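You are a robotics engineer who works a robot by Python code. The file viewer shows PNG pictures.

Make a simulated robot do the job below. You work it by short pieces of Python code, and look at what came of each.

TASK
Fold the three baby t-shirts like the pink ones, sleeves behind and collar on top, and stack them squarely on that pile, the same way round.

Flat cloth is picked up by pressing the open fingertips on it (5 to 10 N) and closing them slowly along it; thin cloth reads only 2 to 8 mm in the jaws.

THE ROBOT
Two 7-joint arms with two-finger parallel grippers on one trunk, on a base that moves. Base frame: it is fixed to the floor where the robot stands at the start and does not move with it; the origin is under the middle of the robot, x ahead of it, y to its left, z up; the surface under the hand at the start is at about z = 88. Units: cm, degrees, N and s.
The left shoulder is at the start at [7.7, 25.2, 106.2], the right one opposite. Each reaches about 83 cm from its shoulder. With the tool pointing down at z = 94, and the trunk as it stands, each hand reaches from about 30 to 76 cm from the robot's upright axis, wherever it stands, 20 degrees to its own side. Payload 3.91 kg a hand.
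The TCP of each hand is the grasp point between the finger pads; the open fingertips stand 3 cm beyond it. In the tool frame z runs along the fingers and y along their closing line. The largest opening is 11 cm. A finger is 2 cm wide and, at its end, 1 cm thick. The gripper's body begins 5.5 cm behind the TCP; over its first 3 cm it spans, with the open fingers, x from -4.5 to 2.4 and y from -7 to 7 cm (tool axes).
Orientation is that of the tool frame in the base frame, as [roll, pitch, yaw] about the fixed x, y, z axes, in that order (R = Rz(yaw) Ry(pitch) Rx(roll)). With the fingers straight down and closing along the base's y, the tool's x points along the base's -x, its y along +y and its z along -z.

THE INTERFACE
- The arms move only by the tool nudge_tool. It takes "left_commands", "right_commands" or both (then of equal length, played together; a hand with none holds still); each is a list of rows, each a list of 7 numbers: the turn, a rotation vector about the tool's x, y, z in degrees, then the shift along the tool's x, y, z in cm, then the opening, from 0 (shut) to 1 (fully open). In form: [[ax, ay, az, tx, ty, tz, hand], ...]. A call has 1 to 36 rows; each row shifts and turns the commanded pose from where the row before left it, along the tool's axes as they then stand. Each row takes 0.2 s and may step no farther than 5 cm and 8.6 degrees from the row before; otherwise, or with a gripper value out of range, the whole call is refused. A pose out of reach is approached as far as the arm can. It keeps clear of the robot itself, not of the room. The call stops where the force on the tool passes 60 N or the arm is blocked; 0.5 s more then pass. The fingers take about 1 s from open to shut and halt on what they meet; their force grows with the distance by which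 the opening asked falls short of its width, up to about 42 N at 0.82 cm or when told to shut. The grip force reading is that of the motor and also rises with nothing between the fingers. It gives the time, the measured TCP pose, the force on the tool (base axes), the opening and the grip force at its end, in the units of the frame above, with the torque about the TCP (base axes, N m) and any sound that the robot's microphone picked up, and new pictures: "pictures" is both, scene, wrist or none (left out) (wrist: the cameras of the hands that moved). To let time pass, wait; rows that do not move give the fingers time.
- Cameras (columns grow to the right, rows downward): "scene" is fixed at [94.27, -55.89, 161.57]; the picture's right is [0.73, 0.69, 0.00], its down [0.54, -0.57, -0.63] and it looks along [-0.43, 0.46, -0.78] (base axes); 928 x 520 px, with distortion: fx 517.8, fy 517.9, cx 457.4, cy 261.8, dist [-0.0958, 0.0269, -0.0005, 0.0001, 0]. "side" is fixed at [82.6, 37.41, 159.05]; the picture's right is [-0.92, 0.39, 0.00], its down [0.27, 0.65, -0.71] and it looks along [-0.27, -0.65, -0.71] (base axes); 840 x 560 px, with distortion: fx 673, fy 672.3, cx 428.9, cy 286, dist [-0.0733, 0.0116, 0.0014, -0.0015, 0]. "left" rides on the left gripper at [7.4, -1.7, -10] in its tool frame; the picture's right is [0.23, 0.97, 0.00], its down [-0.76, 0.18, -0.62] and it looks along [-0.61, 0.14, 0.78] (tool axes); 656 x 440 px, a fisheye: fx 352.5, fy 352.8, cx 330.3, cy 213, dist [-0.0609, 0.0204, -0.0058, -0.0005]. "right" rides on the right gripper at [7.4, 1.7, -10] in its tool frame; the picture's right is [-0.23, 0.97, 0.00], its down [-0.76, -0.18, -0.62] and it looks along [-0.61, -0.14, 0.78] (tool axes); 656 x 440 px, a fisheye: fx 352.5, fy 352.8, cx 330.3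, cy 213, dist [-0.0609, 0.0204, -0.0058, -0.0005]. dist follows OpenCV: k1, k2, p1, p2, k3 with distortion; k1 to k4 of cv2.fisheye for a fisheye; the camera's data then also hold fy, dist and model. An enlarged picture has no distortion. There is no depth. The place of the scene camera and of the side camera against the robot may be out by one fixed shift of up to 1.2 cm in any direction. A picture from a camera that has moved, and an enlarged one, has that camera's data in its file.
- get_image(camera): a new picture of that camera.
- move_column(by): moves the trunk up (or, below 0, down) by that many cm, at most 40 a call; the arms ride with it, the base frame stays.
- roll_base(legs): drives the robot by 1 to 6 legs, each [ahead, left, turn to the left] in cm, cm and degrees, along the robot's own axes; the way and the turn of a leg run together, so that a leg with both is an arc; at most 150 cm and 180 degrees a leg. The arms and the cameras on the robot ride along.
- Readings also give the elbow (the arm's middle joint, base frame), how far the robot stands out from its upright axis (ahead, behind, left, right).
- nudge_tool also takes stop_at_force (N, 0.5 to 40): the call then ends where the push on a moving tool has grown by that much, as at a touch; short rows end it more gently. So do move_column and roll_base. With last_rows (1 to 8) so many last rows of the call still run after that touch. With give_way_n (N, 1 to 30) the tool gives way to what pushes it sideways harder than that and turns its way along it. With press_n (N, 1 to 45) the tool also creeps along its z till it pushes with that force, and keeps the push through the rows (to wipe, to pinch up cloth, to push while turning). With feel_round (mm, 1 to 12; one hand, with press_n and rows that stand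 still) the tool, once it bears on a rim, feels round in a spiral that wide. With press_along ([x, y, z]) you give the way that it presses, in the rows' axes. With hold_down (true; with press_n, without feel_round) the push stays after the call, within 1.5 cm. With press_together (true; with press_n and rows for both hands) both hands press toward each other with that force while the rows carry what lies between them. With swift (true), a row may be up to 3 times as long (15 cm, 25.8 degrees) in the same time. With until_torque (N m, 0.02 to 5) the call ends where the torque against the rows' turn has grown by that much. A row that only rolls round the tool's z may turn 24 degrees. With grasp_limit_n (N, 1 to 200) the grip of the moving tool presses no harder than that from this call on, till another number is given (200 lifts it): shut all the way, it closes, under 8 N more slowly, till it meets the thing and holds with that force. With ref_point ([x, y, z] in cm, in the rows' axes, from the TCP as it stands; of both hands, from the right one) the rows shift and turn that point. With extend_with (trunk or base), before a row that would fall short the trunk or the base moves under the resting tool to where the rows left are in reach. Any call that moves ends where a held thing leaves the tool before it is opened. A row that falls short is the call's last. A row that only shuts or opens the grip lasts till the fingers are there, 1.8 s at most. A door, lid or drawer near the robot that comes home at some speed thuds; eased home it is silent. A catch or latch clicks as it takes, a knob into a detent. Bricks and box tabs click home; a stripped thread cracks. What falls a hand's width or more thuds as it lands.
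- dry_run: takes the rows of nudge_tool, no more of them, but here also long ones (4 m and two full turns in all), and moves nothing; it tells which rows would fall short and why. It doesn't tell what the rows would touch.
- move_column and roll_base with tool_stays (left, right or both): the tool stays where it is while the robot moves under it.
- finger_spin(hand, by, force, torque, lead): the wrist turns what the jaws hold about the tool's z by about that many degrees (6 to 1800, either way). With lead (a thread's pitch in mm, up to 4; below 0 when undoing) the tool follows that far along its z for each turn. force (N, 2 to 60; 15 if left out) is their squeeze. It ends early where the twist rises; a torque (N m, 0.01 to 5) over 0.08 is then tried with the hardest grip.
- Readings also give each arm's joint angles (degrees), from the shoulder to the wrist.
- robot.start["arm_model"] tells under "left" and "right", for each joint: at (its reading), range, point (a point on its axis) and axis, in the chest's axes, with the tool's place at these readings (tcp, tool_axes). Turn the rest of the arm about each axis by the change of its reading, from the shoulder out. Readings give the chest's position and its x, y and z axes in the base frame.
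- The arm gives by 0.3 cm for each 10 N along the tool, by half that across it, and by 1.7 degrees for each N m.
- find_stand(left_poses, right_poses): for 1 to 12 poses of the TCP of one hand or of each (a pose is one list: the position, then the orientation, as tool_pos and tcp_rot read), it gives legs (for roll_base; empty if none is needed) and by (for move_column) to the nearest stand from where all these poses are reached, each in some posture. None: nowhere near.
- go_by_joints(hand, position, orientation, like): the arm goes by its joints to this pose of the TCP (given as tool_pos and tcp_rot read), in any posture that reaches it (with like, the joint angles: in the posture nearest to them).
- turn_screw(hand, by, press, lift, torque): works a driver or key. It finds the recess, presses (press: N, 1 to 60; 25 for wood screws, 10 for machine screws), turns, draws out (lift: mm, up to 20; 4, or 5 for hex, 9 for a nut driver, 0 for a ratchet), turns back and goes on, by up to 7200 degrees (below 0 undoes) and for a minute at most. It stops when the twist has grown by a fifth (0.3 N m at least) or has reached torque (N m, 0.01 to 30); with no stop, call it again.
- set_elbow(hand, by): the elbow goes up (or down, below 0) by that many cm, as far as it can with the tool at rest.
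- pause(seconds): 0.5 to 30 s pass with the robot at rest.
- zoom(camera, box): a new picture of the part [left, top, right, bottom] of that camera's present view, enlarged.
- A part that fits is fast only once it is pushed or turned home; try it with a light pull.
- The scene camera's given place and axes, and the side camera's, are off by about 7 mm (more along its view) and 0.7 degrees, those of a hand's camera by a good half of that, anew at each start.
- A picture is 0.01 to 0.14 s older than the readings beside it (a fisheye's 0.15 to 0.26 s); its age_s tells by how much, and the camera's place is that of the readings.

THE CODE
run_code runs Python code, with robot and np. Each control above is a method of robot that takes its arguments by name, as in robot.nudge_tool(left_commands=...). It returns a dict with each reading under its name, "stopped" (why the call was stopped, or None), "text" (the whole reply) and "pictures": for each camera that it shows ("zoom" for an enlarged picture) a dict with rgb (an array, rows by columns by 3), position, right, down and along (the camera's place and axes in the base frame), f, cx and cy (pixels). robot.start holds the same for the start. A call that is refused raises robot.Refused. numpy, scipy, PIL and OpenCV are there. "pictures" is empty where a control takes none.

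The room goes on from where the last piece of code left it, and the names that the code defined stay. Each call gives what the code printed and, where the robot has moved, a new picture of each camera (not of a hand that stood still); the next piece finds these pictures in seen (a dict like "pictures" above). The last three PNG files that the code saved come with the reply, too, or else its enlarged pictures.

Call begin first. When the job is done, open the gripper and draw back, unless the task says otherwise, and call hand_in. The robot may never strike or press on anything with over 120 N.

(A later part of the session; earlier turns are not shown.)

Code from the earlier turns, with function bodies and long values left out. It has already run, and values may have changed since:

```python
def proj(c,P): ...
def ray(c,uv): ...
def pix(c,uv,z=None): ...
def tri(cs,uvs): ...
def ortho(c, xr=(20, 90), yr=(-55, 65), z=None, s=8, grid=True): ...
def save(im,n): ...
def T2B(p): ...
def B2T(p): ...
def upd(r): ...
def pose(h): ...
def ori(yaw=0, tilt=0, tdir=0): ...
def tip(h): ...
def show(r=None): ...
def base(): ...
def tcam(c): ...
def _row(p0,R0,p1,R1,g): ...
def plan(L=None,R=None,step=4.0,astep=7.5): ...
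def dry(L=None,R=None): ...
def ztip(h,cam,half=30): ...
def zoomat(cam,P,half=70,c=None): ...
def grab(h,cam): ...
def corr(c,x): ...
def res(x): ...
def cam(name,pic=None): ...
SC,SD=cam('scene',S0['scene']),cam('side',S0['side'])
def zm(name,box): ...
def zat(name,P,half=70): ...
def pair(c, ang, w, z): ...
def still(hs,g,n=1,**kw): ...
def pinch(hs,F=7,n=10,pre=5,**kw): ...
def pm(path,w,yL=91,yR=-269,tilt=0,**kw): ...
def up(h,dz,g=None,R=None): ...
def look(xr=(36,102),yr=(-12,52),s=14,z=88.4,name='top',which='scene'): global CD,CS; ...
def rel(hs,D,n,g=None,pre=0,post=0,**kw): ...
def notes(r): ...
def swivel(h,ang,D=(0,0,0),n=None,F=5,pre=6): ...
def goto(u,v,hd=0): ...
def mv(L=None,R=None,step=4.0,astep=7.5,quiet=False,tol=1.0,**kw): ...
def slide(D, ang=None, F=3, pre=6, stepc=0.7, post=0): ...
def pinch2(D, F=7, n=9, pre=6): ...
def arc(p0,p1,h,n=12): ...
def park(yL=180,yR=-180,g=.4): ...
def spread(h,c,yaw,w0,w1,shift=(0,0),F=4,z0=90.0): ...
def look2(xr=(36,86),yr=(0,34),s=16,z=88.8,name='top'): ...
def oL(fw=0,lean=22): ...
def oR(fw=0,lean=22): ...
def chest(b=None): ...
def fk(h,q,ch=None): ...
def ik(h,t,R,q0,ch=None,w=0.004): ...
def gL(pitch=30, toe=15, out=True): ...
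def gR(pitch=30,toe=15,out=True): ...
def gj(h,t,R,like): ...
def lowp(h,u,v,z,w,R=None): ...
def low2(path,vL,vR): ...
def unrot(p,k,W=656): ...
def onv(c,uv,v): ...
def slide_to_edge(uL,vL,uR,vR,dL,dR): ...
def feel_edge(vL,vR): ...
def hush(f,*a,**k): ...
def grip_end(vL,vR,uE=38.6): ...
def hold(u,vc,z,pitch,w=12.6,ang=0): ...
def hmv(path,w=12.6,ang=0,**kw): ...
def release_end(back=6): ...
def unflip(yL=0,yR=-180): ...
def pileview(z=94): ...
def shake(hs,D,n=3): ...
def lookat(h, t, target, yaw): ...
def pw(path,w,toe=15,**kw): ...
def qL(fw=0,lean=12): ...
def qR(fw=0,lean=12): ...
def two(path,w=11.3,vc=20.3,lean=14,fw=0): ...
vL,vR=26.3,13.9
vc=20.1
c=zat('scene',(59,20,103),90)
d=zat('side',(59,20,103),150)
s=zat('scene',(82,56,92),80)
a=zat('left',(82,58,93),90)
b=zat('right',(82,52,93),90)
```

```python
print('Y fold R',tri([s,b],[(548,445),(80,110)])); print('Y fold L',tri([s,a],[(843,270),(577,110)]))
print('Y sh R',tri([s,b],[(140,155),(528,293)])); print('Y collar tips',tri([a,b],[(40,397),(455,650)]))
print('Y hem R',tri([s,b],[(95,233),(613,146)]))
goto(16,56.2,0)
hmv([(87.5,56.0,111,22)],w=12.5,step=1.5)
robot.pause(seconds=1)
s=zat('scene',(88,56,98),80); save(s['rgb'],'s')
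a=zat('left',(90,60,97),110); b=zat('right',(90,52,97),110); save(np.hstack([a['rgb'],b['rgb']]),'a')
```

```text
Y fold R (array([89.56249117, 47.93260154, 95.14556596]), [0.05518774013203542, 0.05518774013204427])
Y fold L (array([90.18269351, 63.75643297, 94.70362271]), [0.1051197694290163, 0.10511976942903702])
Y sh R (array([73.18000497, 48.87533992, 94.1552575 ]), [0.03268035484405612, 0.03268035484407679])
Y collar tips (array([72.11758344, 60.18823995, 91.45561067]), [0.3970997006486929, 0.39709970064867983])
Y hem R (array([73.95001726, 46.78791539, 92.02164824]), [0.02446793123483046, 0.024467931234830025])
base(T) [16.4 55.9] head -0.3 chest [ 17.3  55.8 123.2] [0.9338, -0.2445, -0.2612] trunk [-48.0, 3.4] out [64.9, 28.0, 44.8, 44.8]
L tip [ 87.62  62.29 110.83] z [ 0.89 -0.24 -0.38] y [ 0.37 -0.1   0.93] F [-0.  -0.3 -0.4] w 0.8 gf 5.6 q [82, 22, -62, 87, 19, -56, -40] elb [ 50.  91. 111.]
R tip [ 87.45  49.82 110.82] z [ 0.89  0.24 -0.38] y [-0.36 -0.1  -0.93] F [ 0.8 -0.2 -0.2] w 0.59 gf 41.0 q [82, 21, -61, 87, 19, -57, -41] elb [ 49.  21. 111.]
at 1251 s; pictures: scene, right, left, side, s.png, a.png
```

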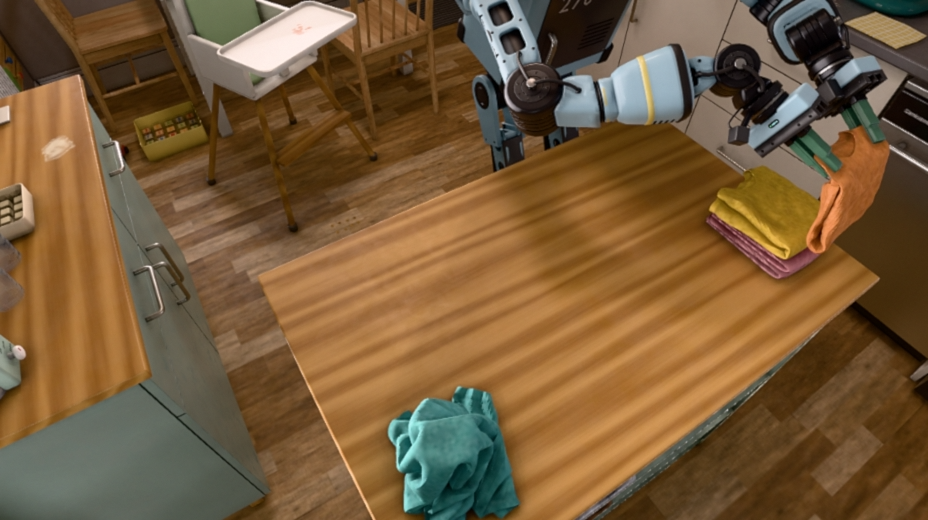

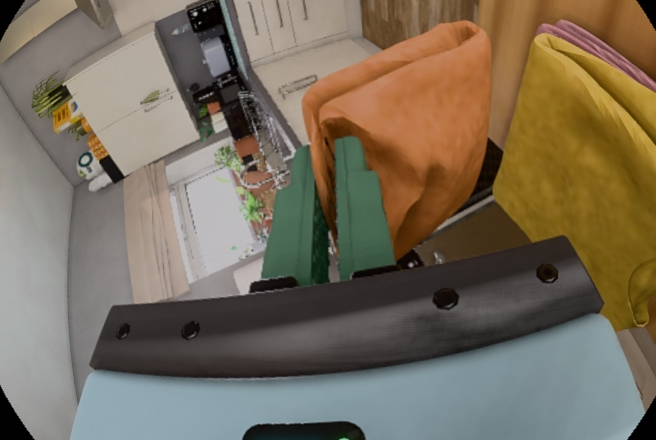

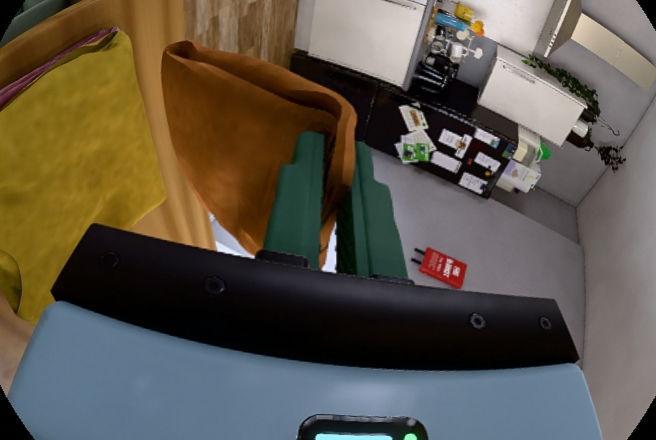

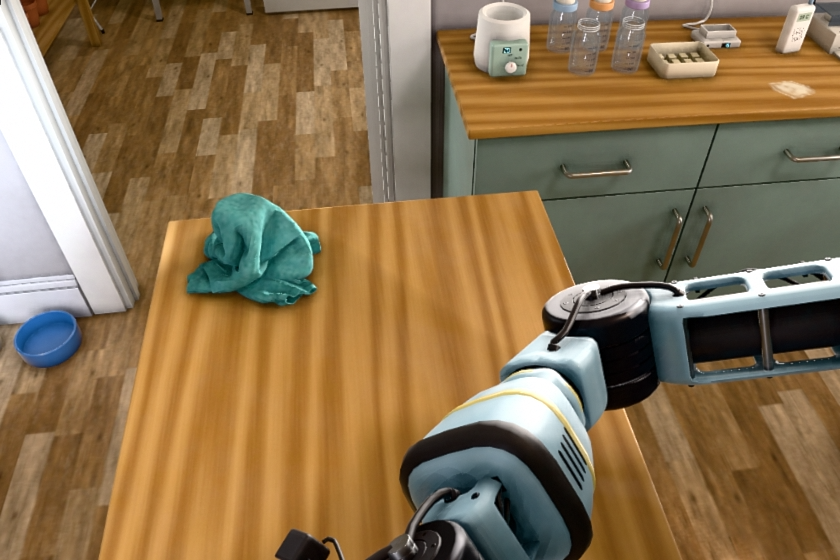

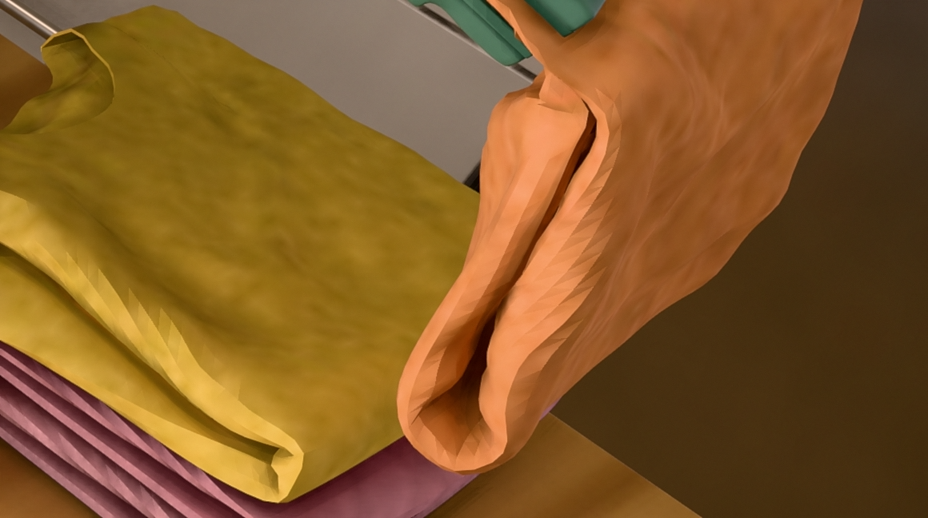

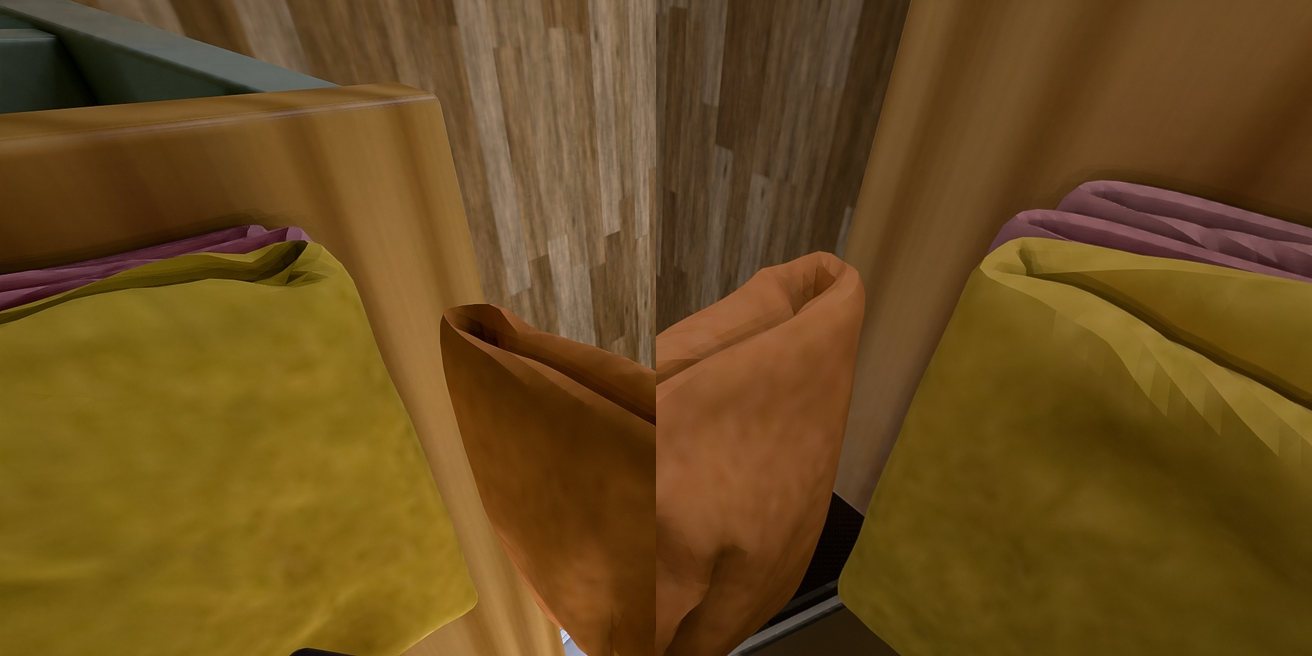

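```python
hmv([(86.7,56.0,108.3,22),(85.0,56.0,106.2,22),(82.7,56,104,22),(80.4,56,101.6,23)],w=12.5,step=0.8,quiet=True)
s=zat('scene',(84,56,97),80); save(s['rgb'],'s1')
hmv([(78.5,56,99.3,24),(77.3,56,97.5,25),(76.9,56,96.4,25)],w=12.5,step=0.6)
s=zat('scene',(82,56,96),80); save(s['rgb'],'s')
a=zat('left',(82,62,95),130); b=zat('right',(82,50,95),130); save(np.hstack([a['rgb'],b['rgb']]),'a')
```

```text
L tip [76.95 62.19 96.54] z [ 0.88 -0.23 -0.42] y [ 0.41 -0.11  0.91] F [-0.4 -0.   1.2] w 0.8 gf 5.8 q [63, 28, -66, 104, 0, -60, -28] elb [ 43.  94. 103.]
R tip [77.06 49.76 96.5 ] z [ 0.88  0.23 -0.42] y [-0.4  -0.11 -0.91] F [ 0.1  0.1 -0.3] w 0.59 gf 41.1 q [62, 27, -66, 104, 0, -60, -29] elb [ 43.  18. 102.]
at 1258 s; pictures: scene, right, left, side, s1.png, s.png, a.png
```

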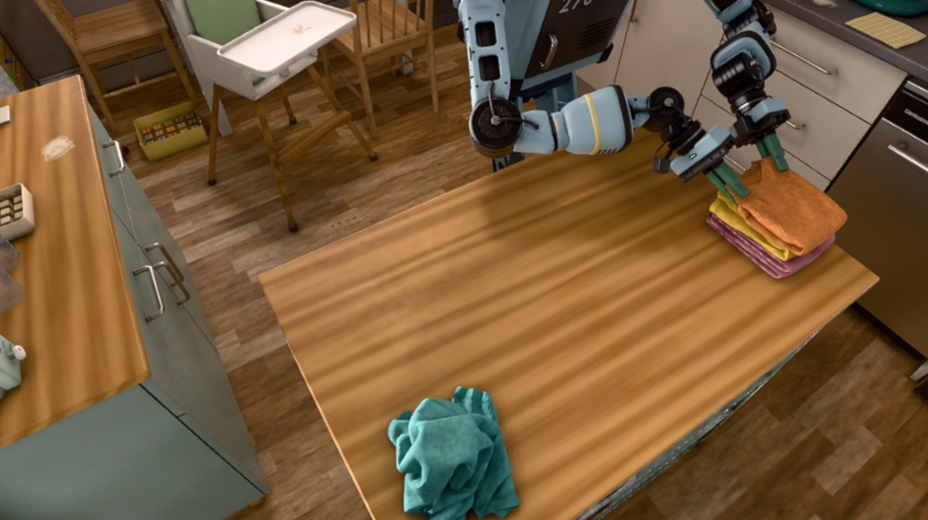

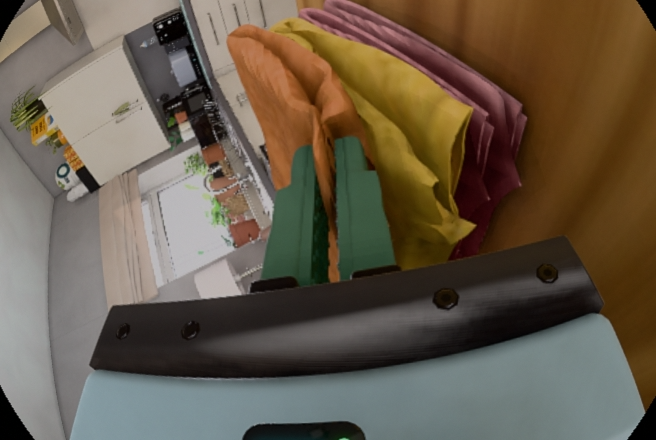

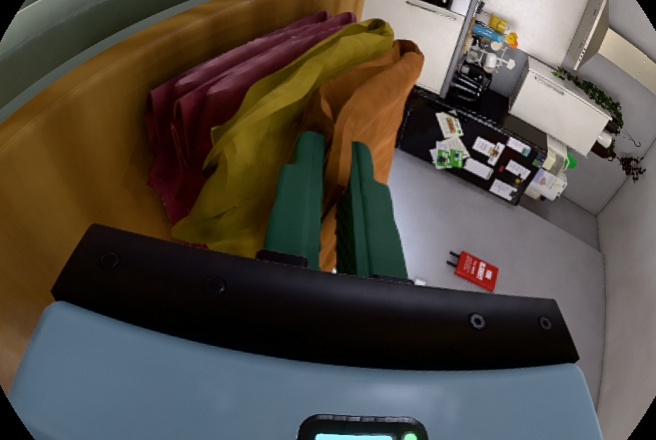

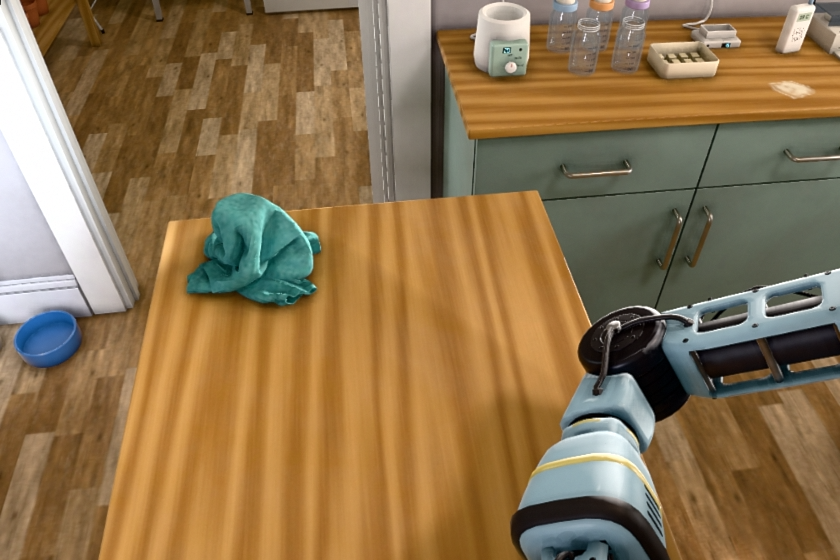

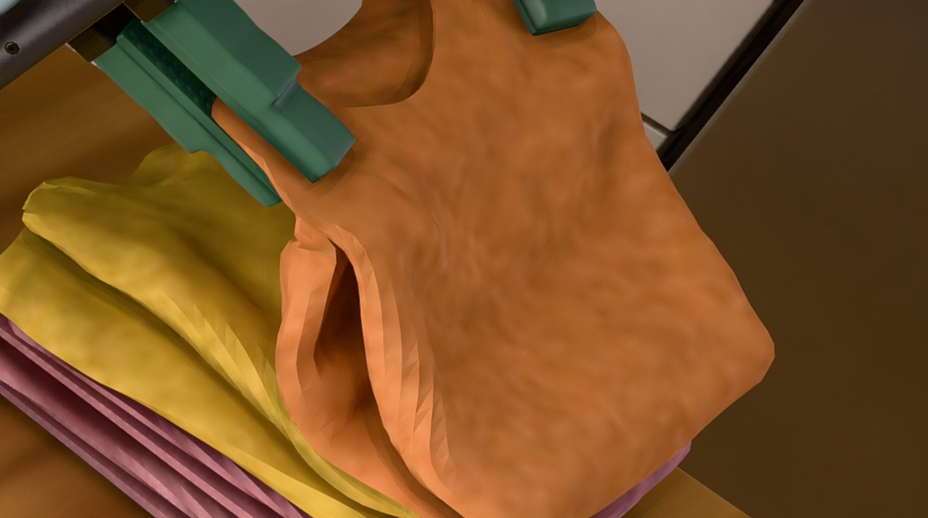

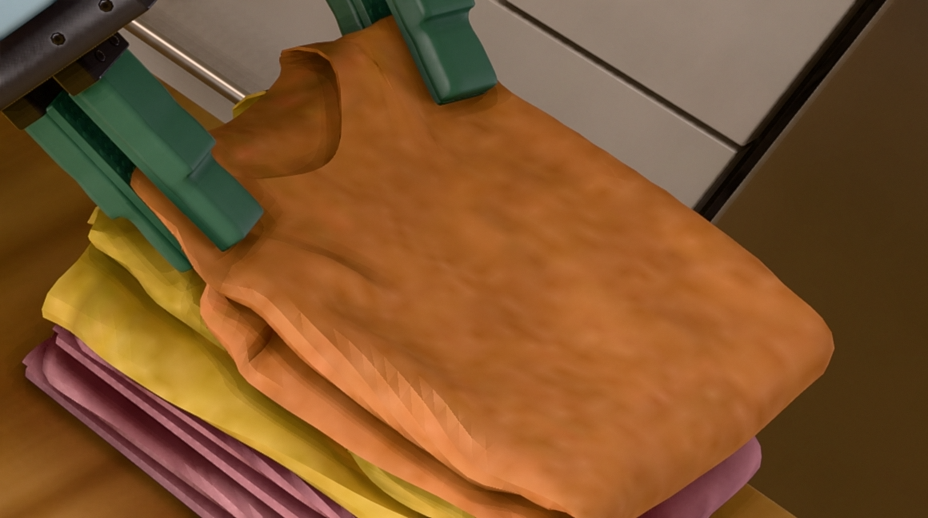

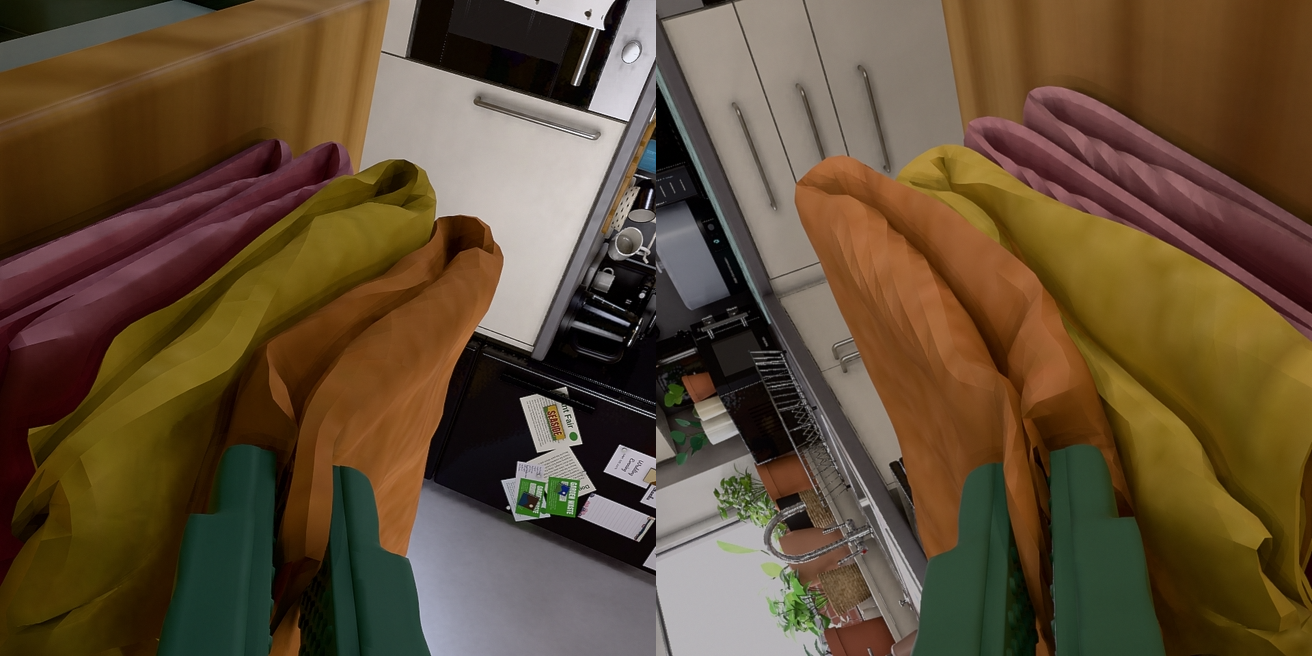

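```python
s2=zat('scene',(90,56,96),60); save(s2['rgb'],'s2')
print('fold L',tri([s,a],[(833,345),(503,258)]))
hmv([(76.4,56,95.7,25)],w=12.6,step=0.4)
release_end()
mv(L=[((64,68,104),)],R=[((64,43,104),)],step=2,quiet=True)
s=zat('scene',(82,56,94),85); save(s['rgb'],'s')
a=zat('left',(80,58,94),150); b=zat('right',(80,54,94),150); save(np.hstack([a['rgb'],b['rgb']]),'a')
```

```text
fold L (array([91.32399025, 61.96229097, 97.11002262]), [0.1124929742764138, 0.11249297427641494])
L tip [76.5  62.39 95.81] z [ 0.88 -0.23 -0.42] y [ 0.41 -0.11  0.91] F [ 0.4  0.1 -0.2] w 0.8 gf 5.4 q [62, 28, -66, 105, -1, -60, -27] elb [ 42.  94. 102.]
R tip [76.34 49.74 95.6 ] z [ 0.88  0.23 -0.42] y [-0.4  -0.11 -0.91] F [0.4 0.6 0.7] w 0.59 gf 41.1 q [61, 27, -66, 104, -2, -60, -28] elb [ 42.  18. 102.]
at 1264 s; pictures: scene, right, left, side, s2.png, s.png, a.png
```

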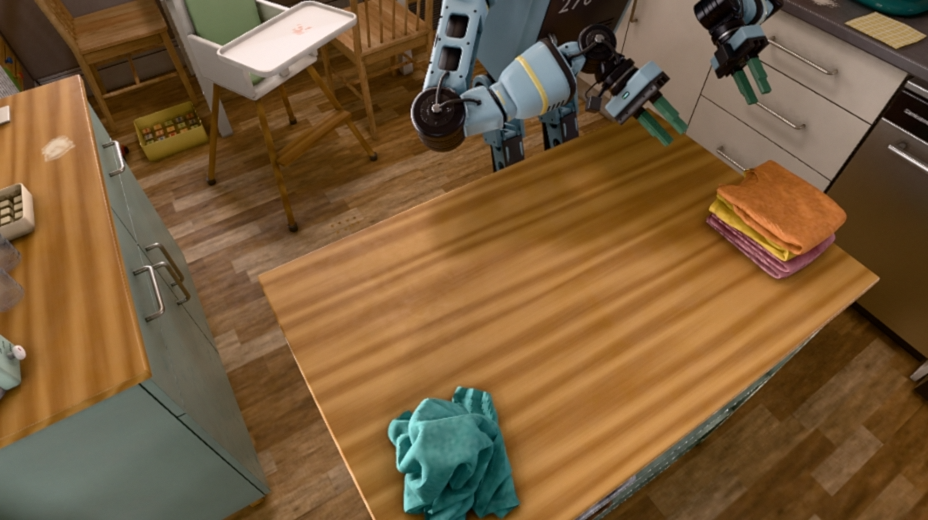

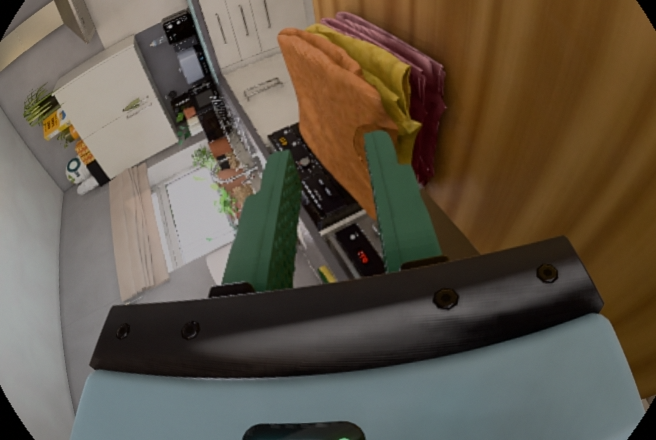

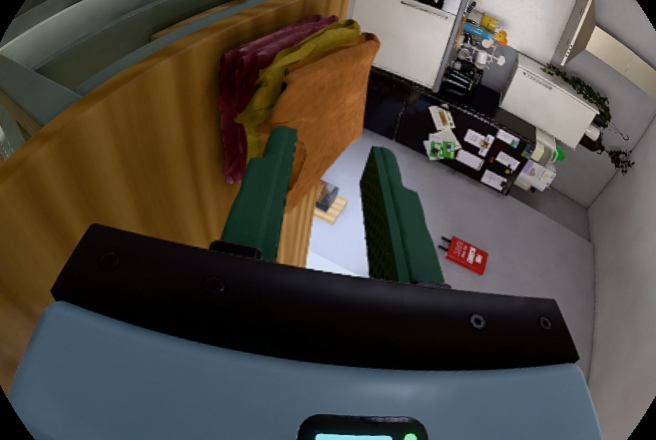

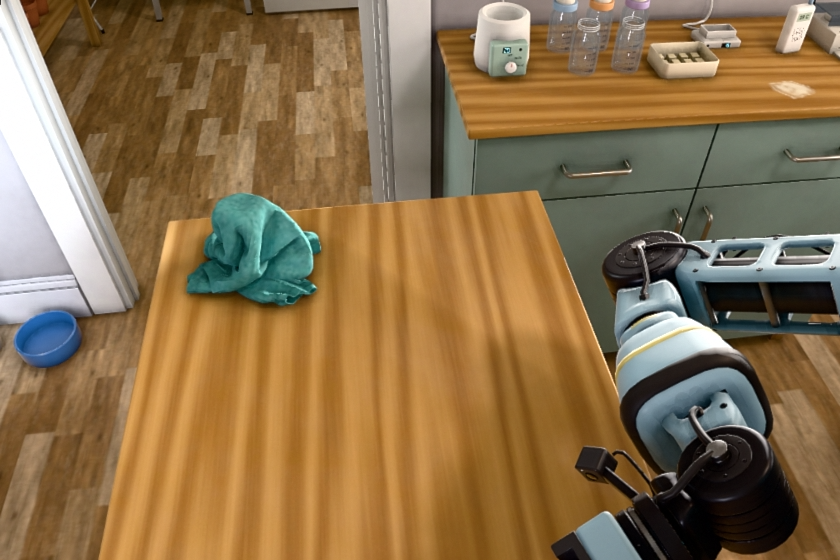

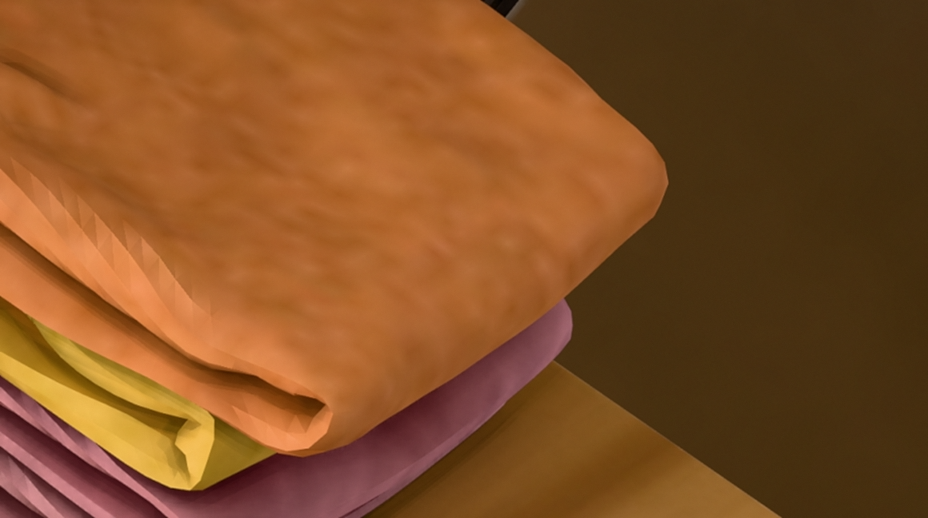

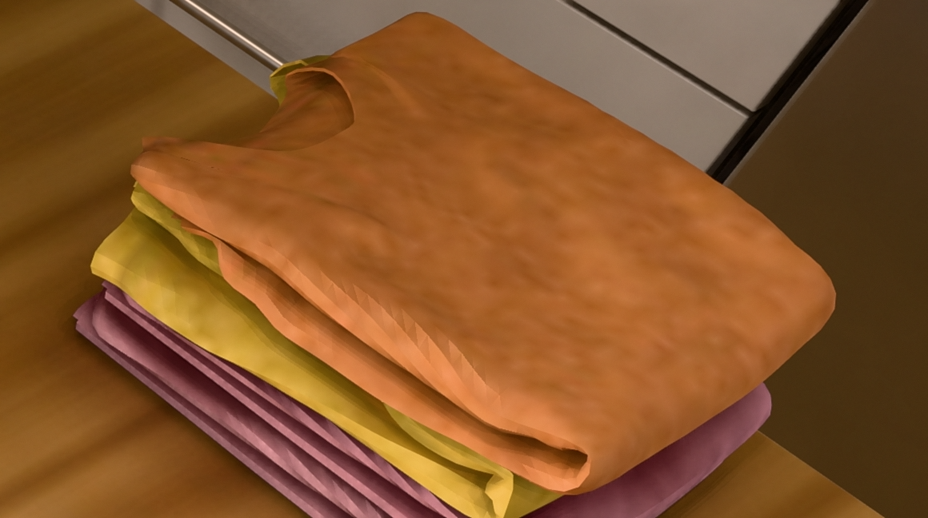

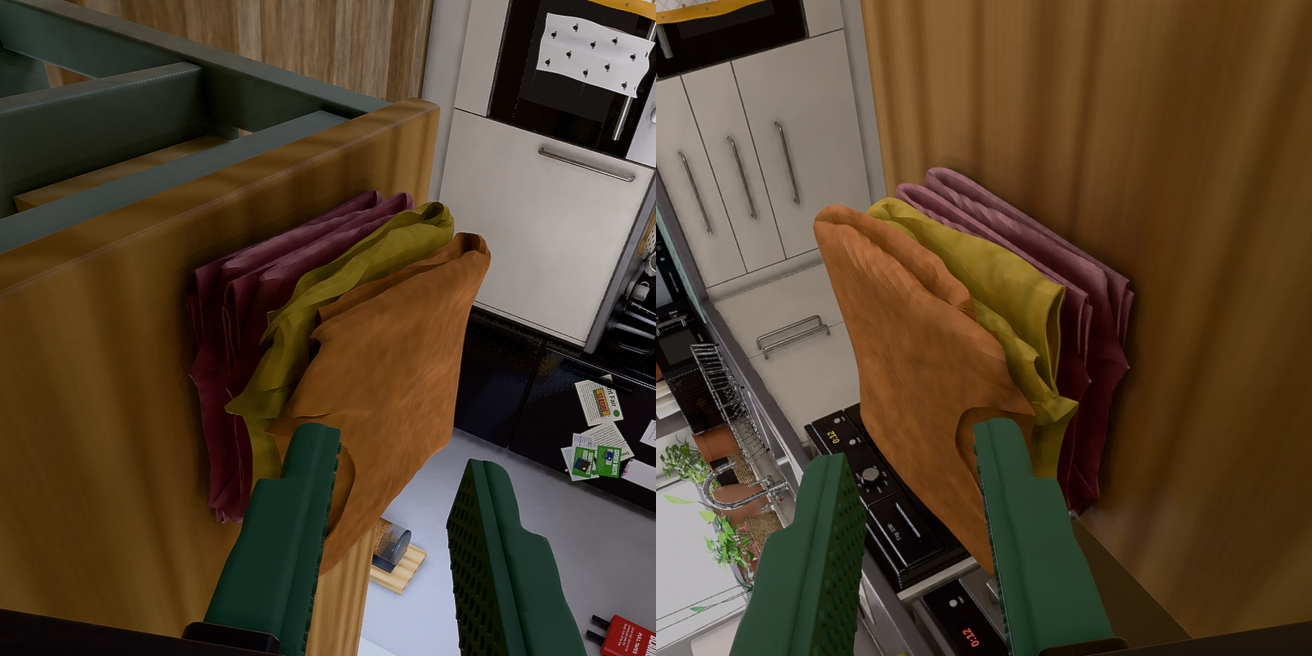

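```python
unflip()
mv(L=((74,56,112),ori(0),1),quiet=True)
b=zat('left',(82,56,96),150); save(b['rgb'],'a'); save(ortho(b,xr=(66,96),yr=(42,70),z=96.3,s=20),'b')
```

```text
base(T) [16.4 55.9] head -0.3 chest [ 17.3  55.9 123.2] [0.9336, -0.2445, -0.2621] trunk [-48.0, 3.4] out [49.1, 28.0, 53.9, 54.1]
ik [ 122.   48.  -93.  103.  -77.   97. -124.] 0.0
ik [123.  49. -93. 107. -76.  97.  59.] 0.0
L tip [ 62.41  79.9  111.85] z [ 0. -0. -1.] y [-0.  1. -0.] F [-0.2 -0.3  0.2] w 5.52 gf 0.1 q [120, 48, -90, 103, -78, 98, -123] elb [ 43. 104. 129.]
R tip [ 60.3   31.9  111.98] z [-0.  0. -1.] y [ 0. -1. -0.] F [ 0.2 -0.8 -0.2] w 5.54 gf 0.0 q [122, 49, -92, 107, -76, 97, 59] elb [ 42.   7. 130.]
at 1278 s; pictures: scene, right, left, side, a.png, b.png
```

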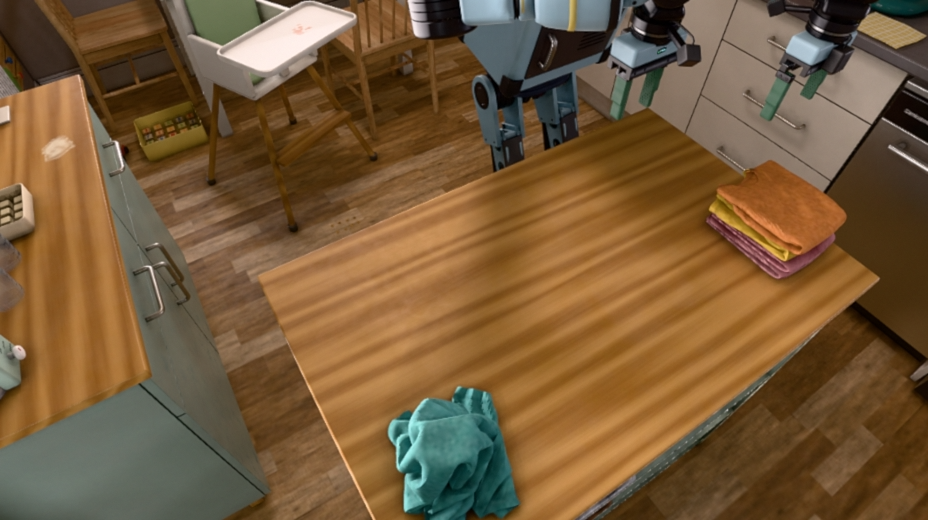

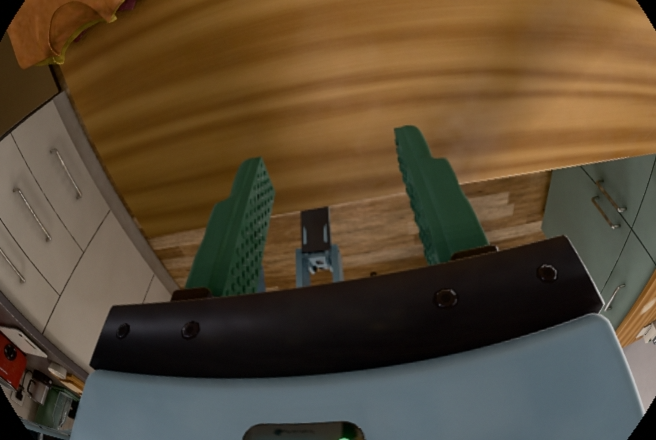

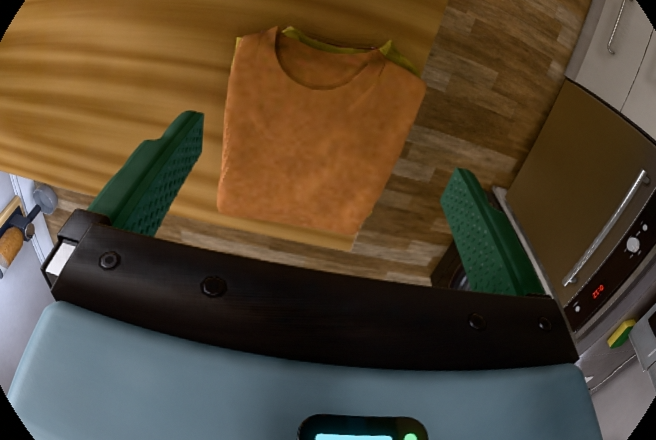

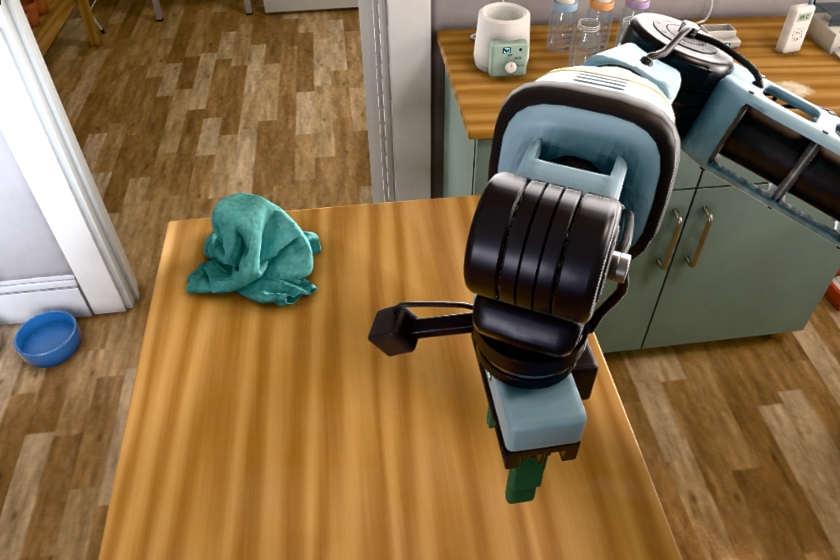

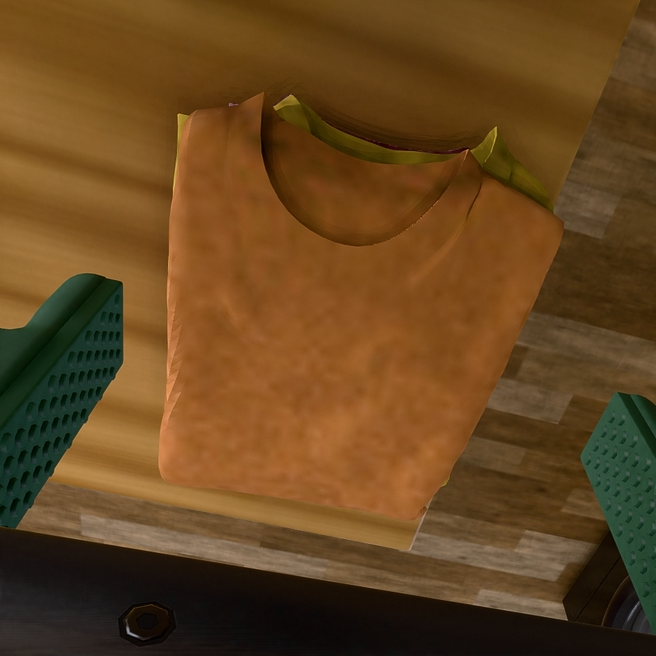

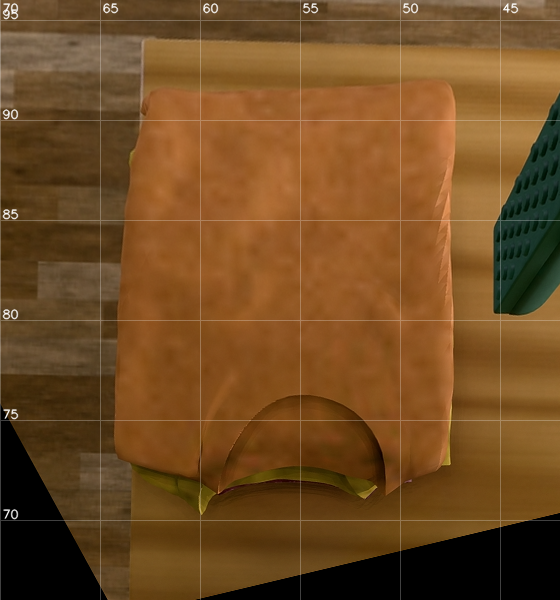

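```python
mv(L=((58,76,114),ori(60),.5),quiet=True)
goto(14,10,0)
park(90,-90)
a=zat('scene',(85,-18,92),95); save(a['rgb'],'a')
d=zat('side',(85,-18,92),90); save(d['rgb'],'d')
save(ortho(a,(70,100),(-32,-4),91,25),'o')
```

```text
base(T) [13.5  9.4] head 0.0 chest [ 14.9   9.4 123.2] [0.935, -0.2425, -0.2588] trunk [-48.1, 3.3] out [54.4, 28.0, 53.4, 55.0]
at 1290 s; pictures: scene, right, left, side, a.png, d.png, o.png
```

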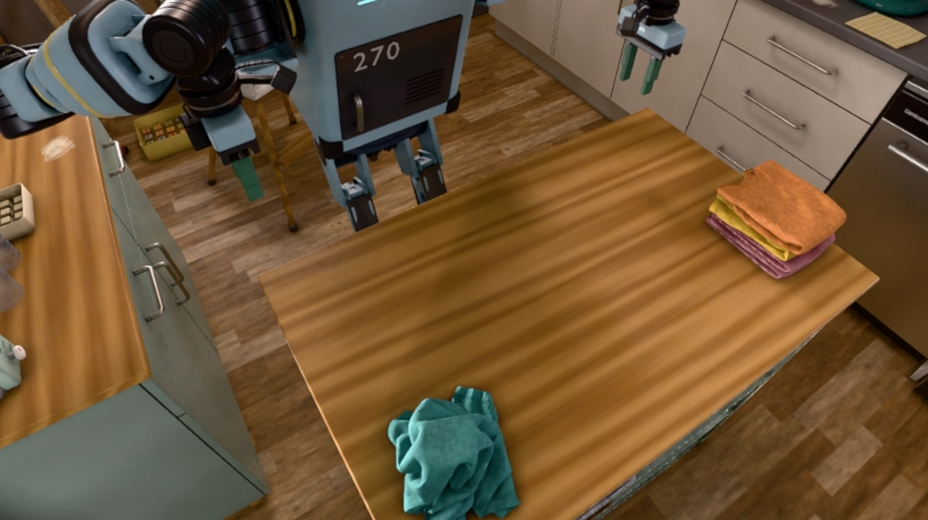

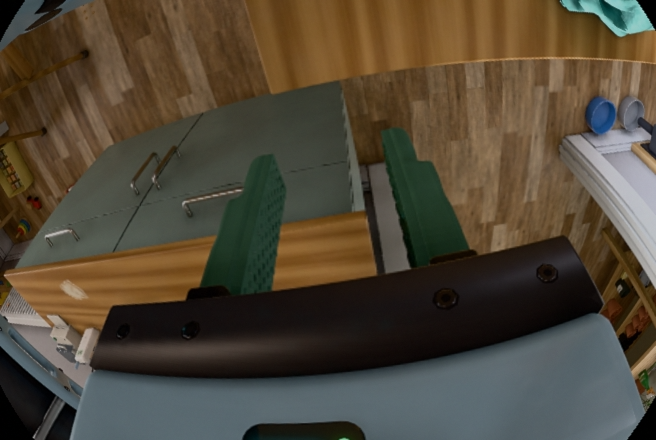

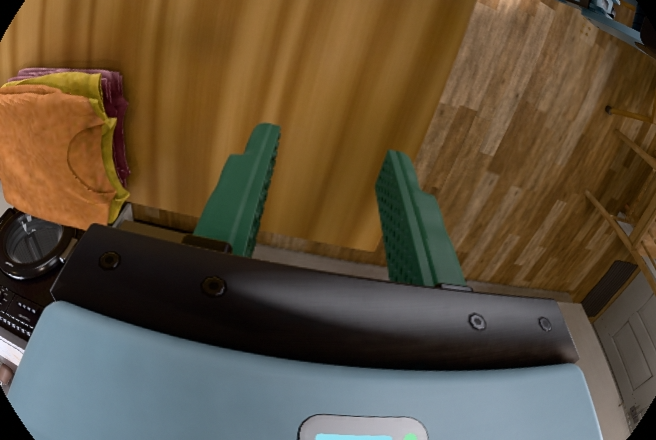

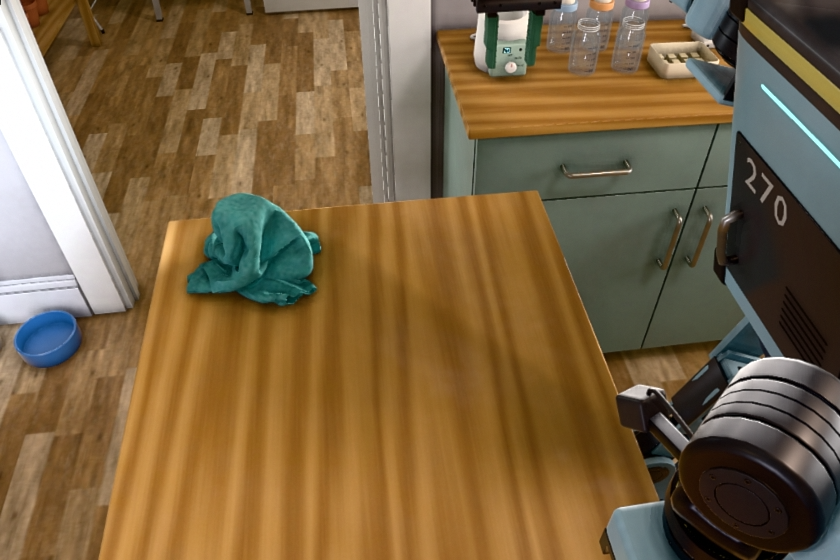

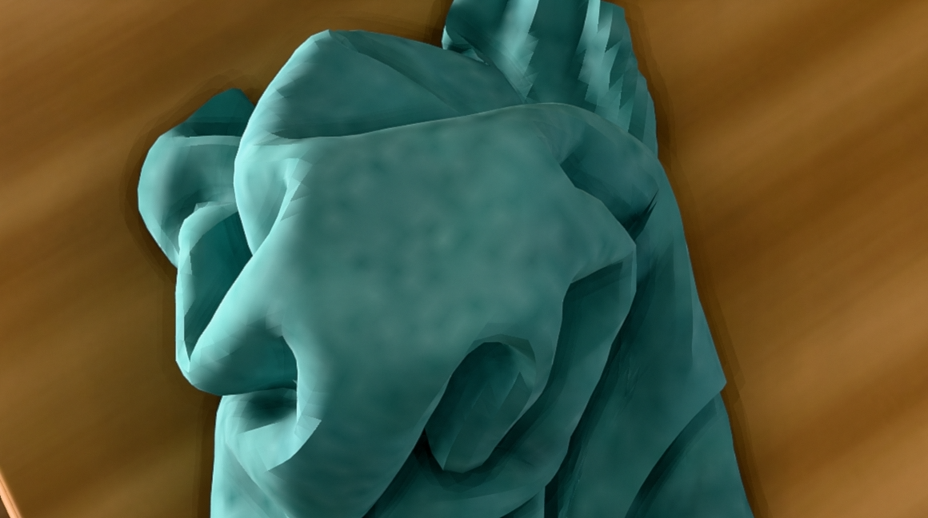

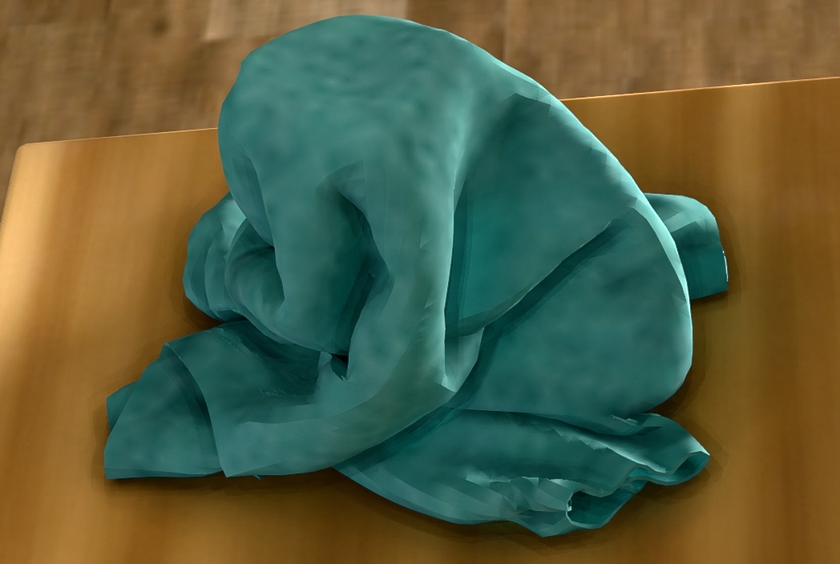

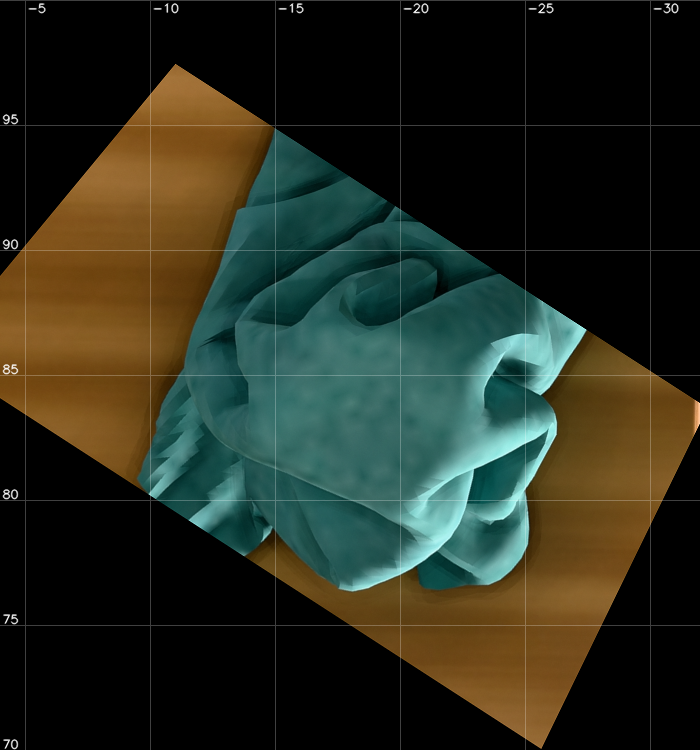

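```python
show()
```

```text
L tip [ 51.47  43.39 107.86] z [ 0.   -0.01 -1.  ] y [-1.    0.01 -0.  ] F [-0.1  0.5  0.2] w 4.41 gf 0.0 q [120, 72, -94, 122, -80, 96, -40] elb [ 30.  65. 126.]
R tip [ 46.44 -26.5  114.13] z [-0. -0. -1.] y [ 1. -0. -0.] F [-0.4  1.2 -0.2] w 4.45 gf 0.0 q [120, 78, -80, 127, -72, 108, -38] elb [ 26. -48. 126.]
at 1290 s; pictures: none, as the robot has not moved
```

```python
c=cam('scene'); save(c['rgb'],'a')
z1=zat('scene',(85,-18,92),130); save(z1['rgb'],'b')
z2=zat('side',(85,-18,92),110); save(z2['rgb'],'c')
print(SC['position'],SD['position'])
```

```text
[105.10301374 -30.55139739 162.00111446] [ 69.86428704  57.90900586 158.07342507]
at 1290 s; pictures: a.png, b.png, c.png
```

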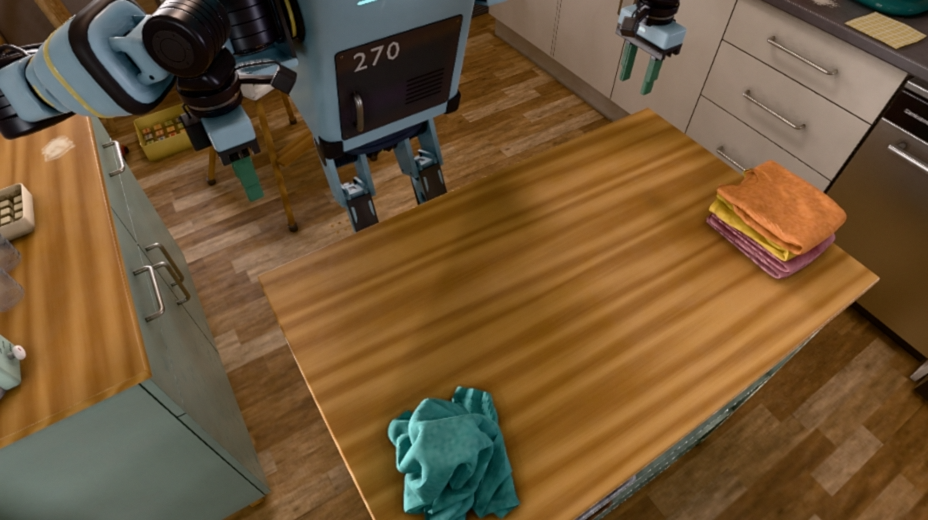

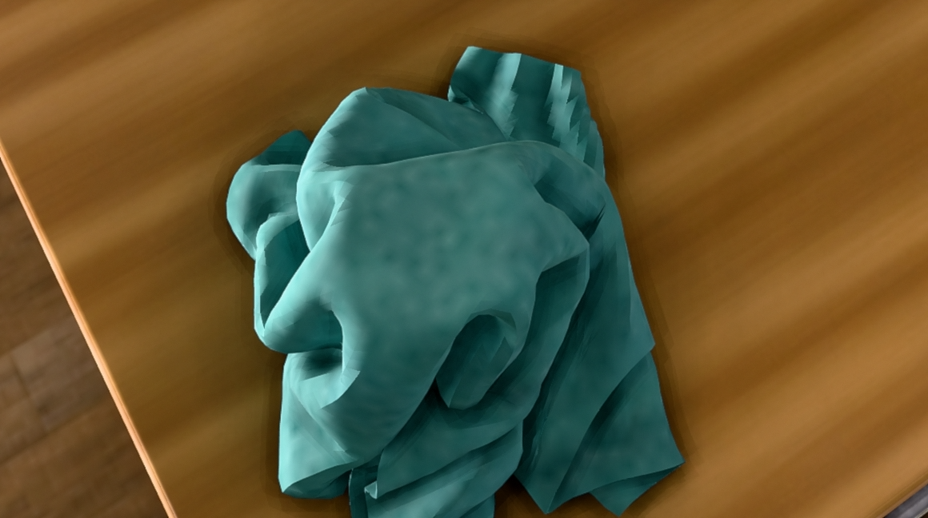

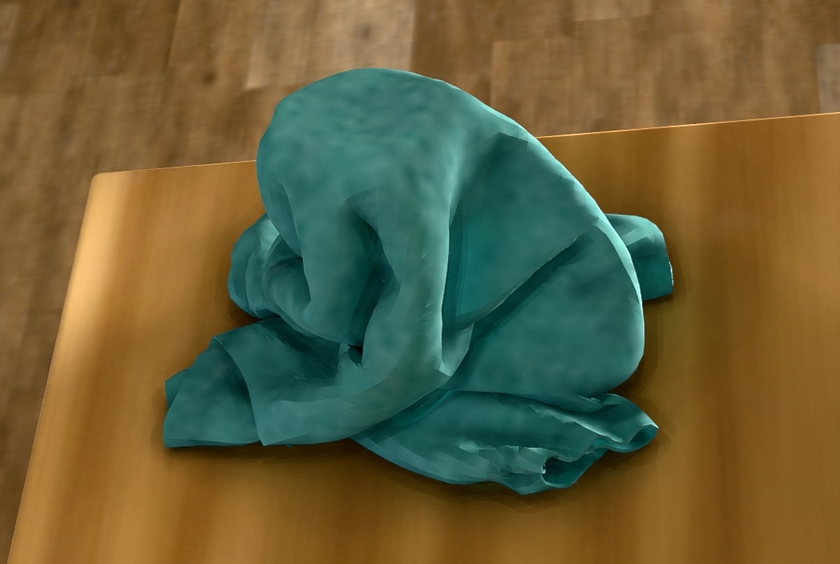

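```python
print(goto(19,8))
mv(R=[((60,-18,116),ori(-45),.5),((74,-14,112),ori(0,10,0),.5)],quiet=True)
show()
z=zat('right',(85,-17,91),170); save(z['rgb'],'a')
z2=zat('side',(79,-11,89),45); save(z2['rgb'],'b')
z3=zat('scene',(79,-11,89),50); save(z3['rgb'],'c')
```

```text
base(T) [19.5  8.2] head 0.0 chest [ 20.3   8.  123.3] [0.936, -0.2427, -0.255] trunk [-48.2, 3.3] out [42.9, 28.0, 62.7, 63.9]
[1.94896559e+01 8.23202969e+00 1.77635684e-15]
L tip [ 56.88  42.12 107.94] z [ 0. -0. -1.] y [-1. -0. -0.] F [ 0.6 -0.5  0.8] w 4.41 gf 0.0 q [122, 72, -93, 123, -79, 98, -38] elb [ 36.  64. 125.]
R tip [ 73.95 -14.11 111.82] z [ 0.17 -0.   -0.99] y [-0.  1. -0.] F [-0.   0.4  0. ] w 5.52 gf 0.1 q [116, 40, -84, 92, -90, 96, -128] elb [ 50. -36. 127.]
at 1294 s; pictures: scene, right, left, side, a.png, b.png, c.png
```

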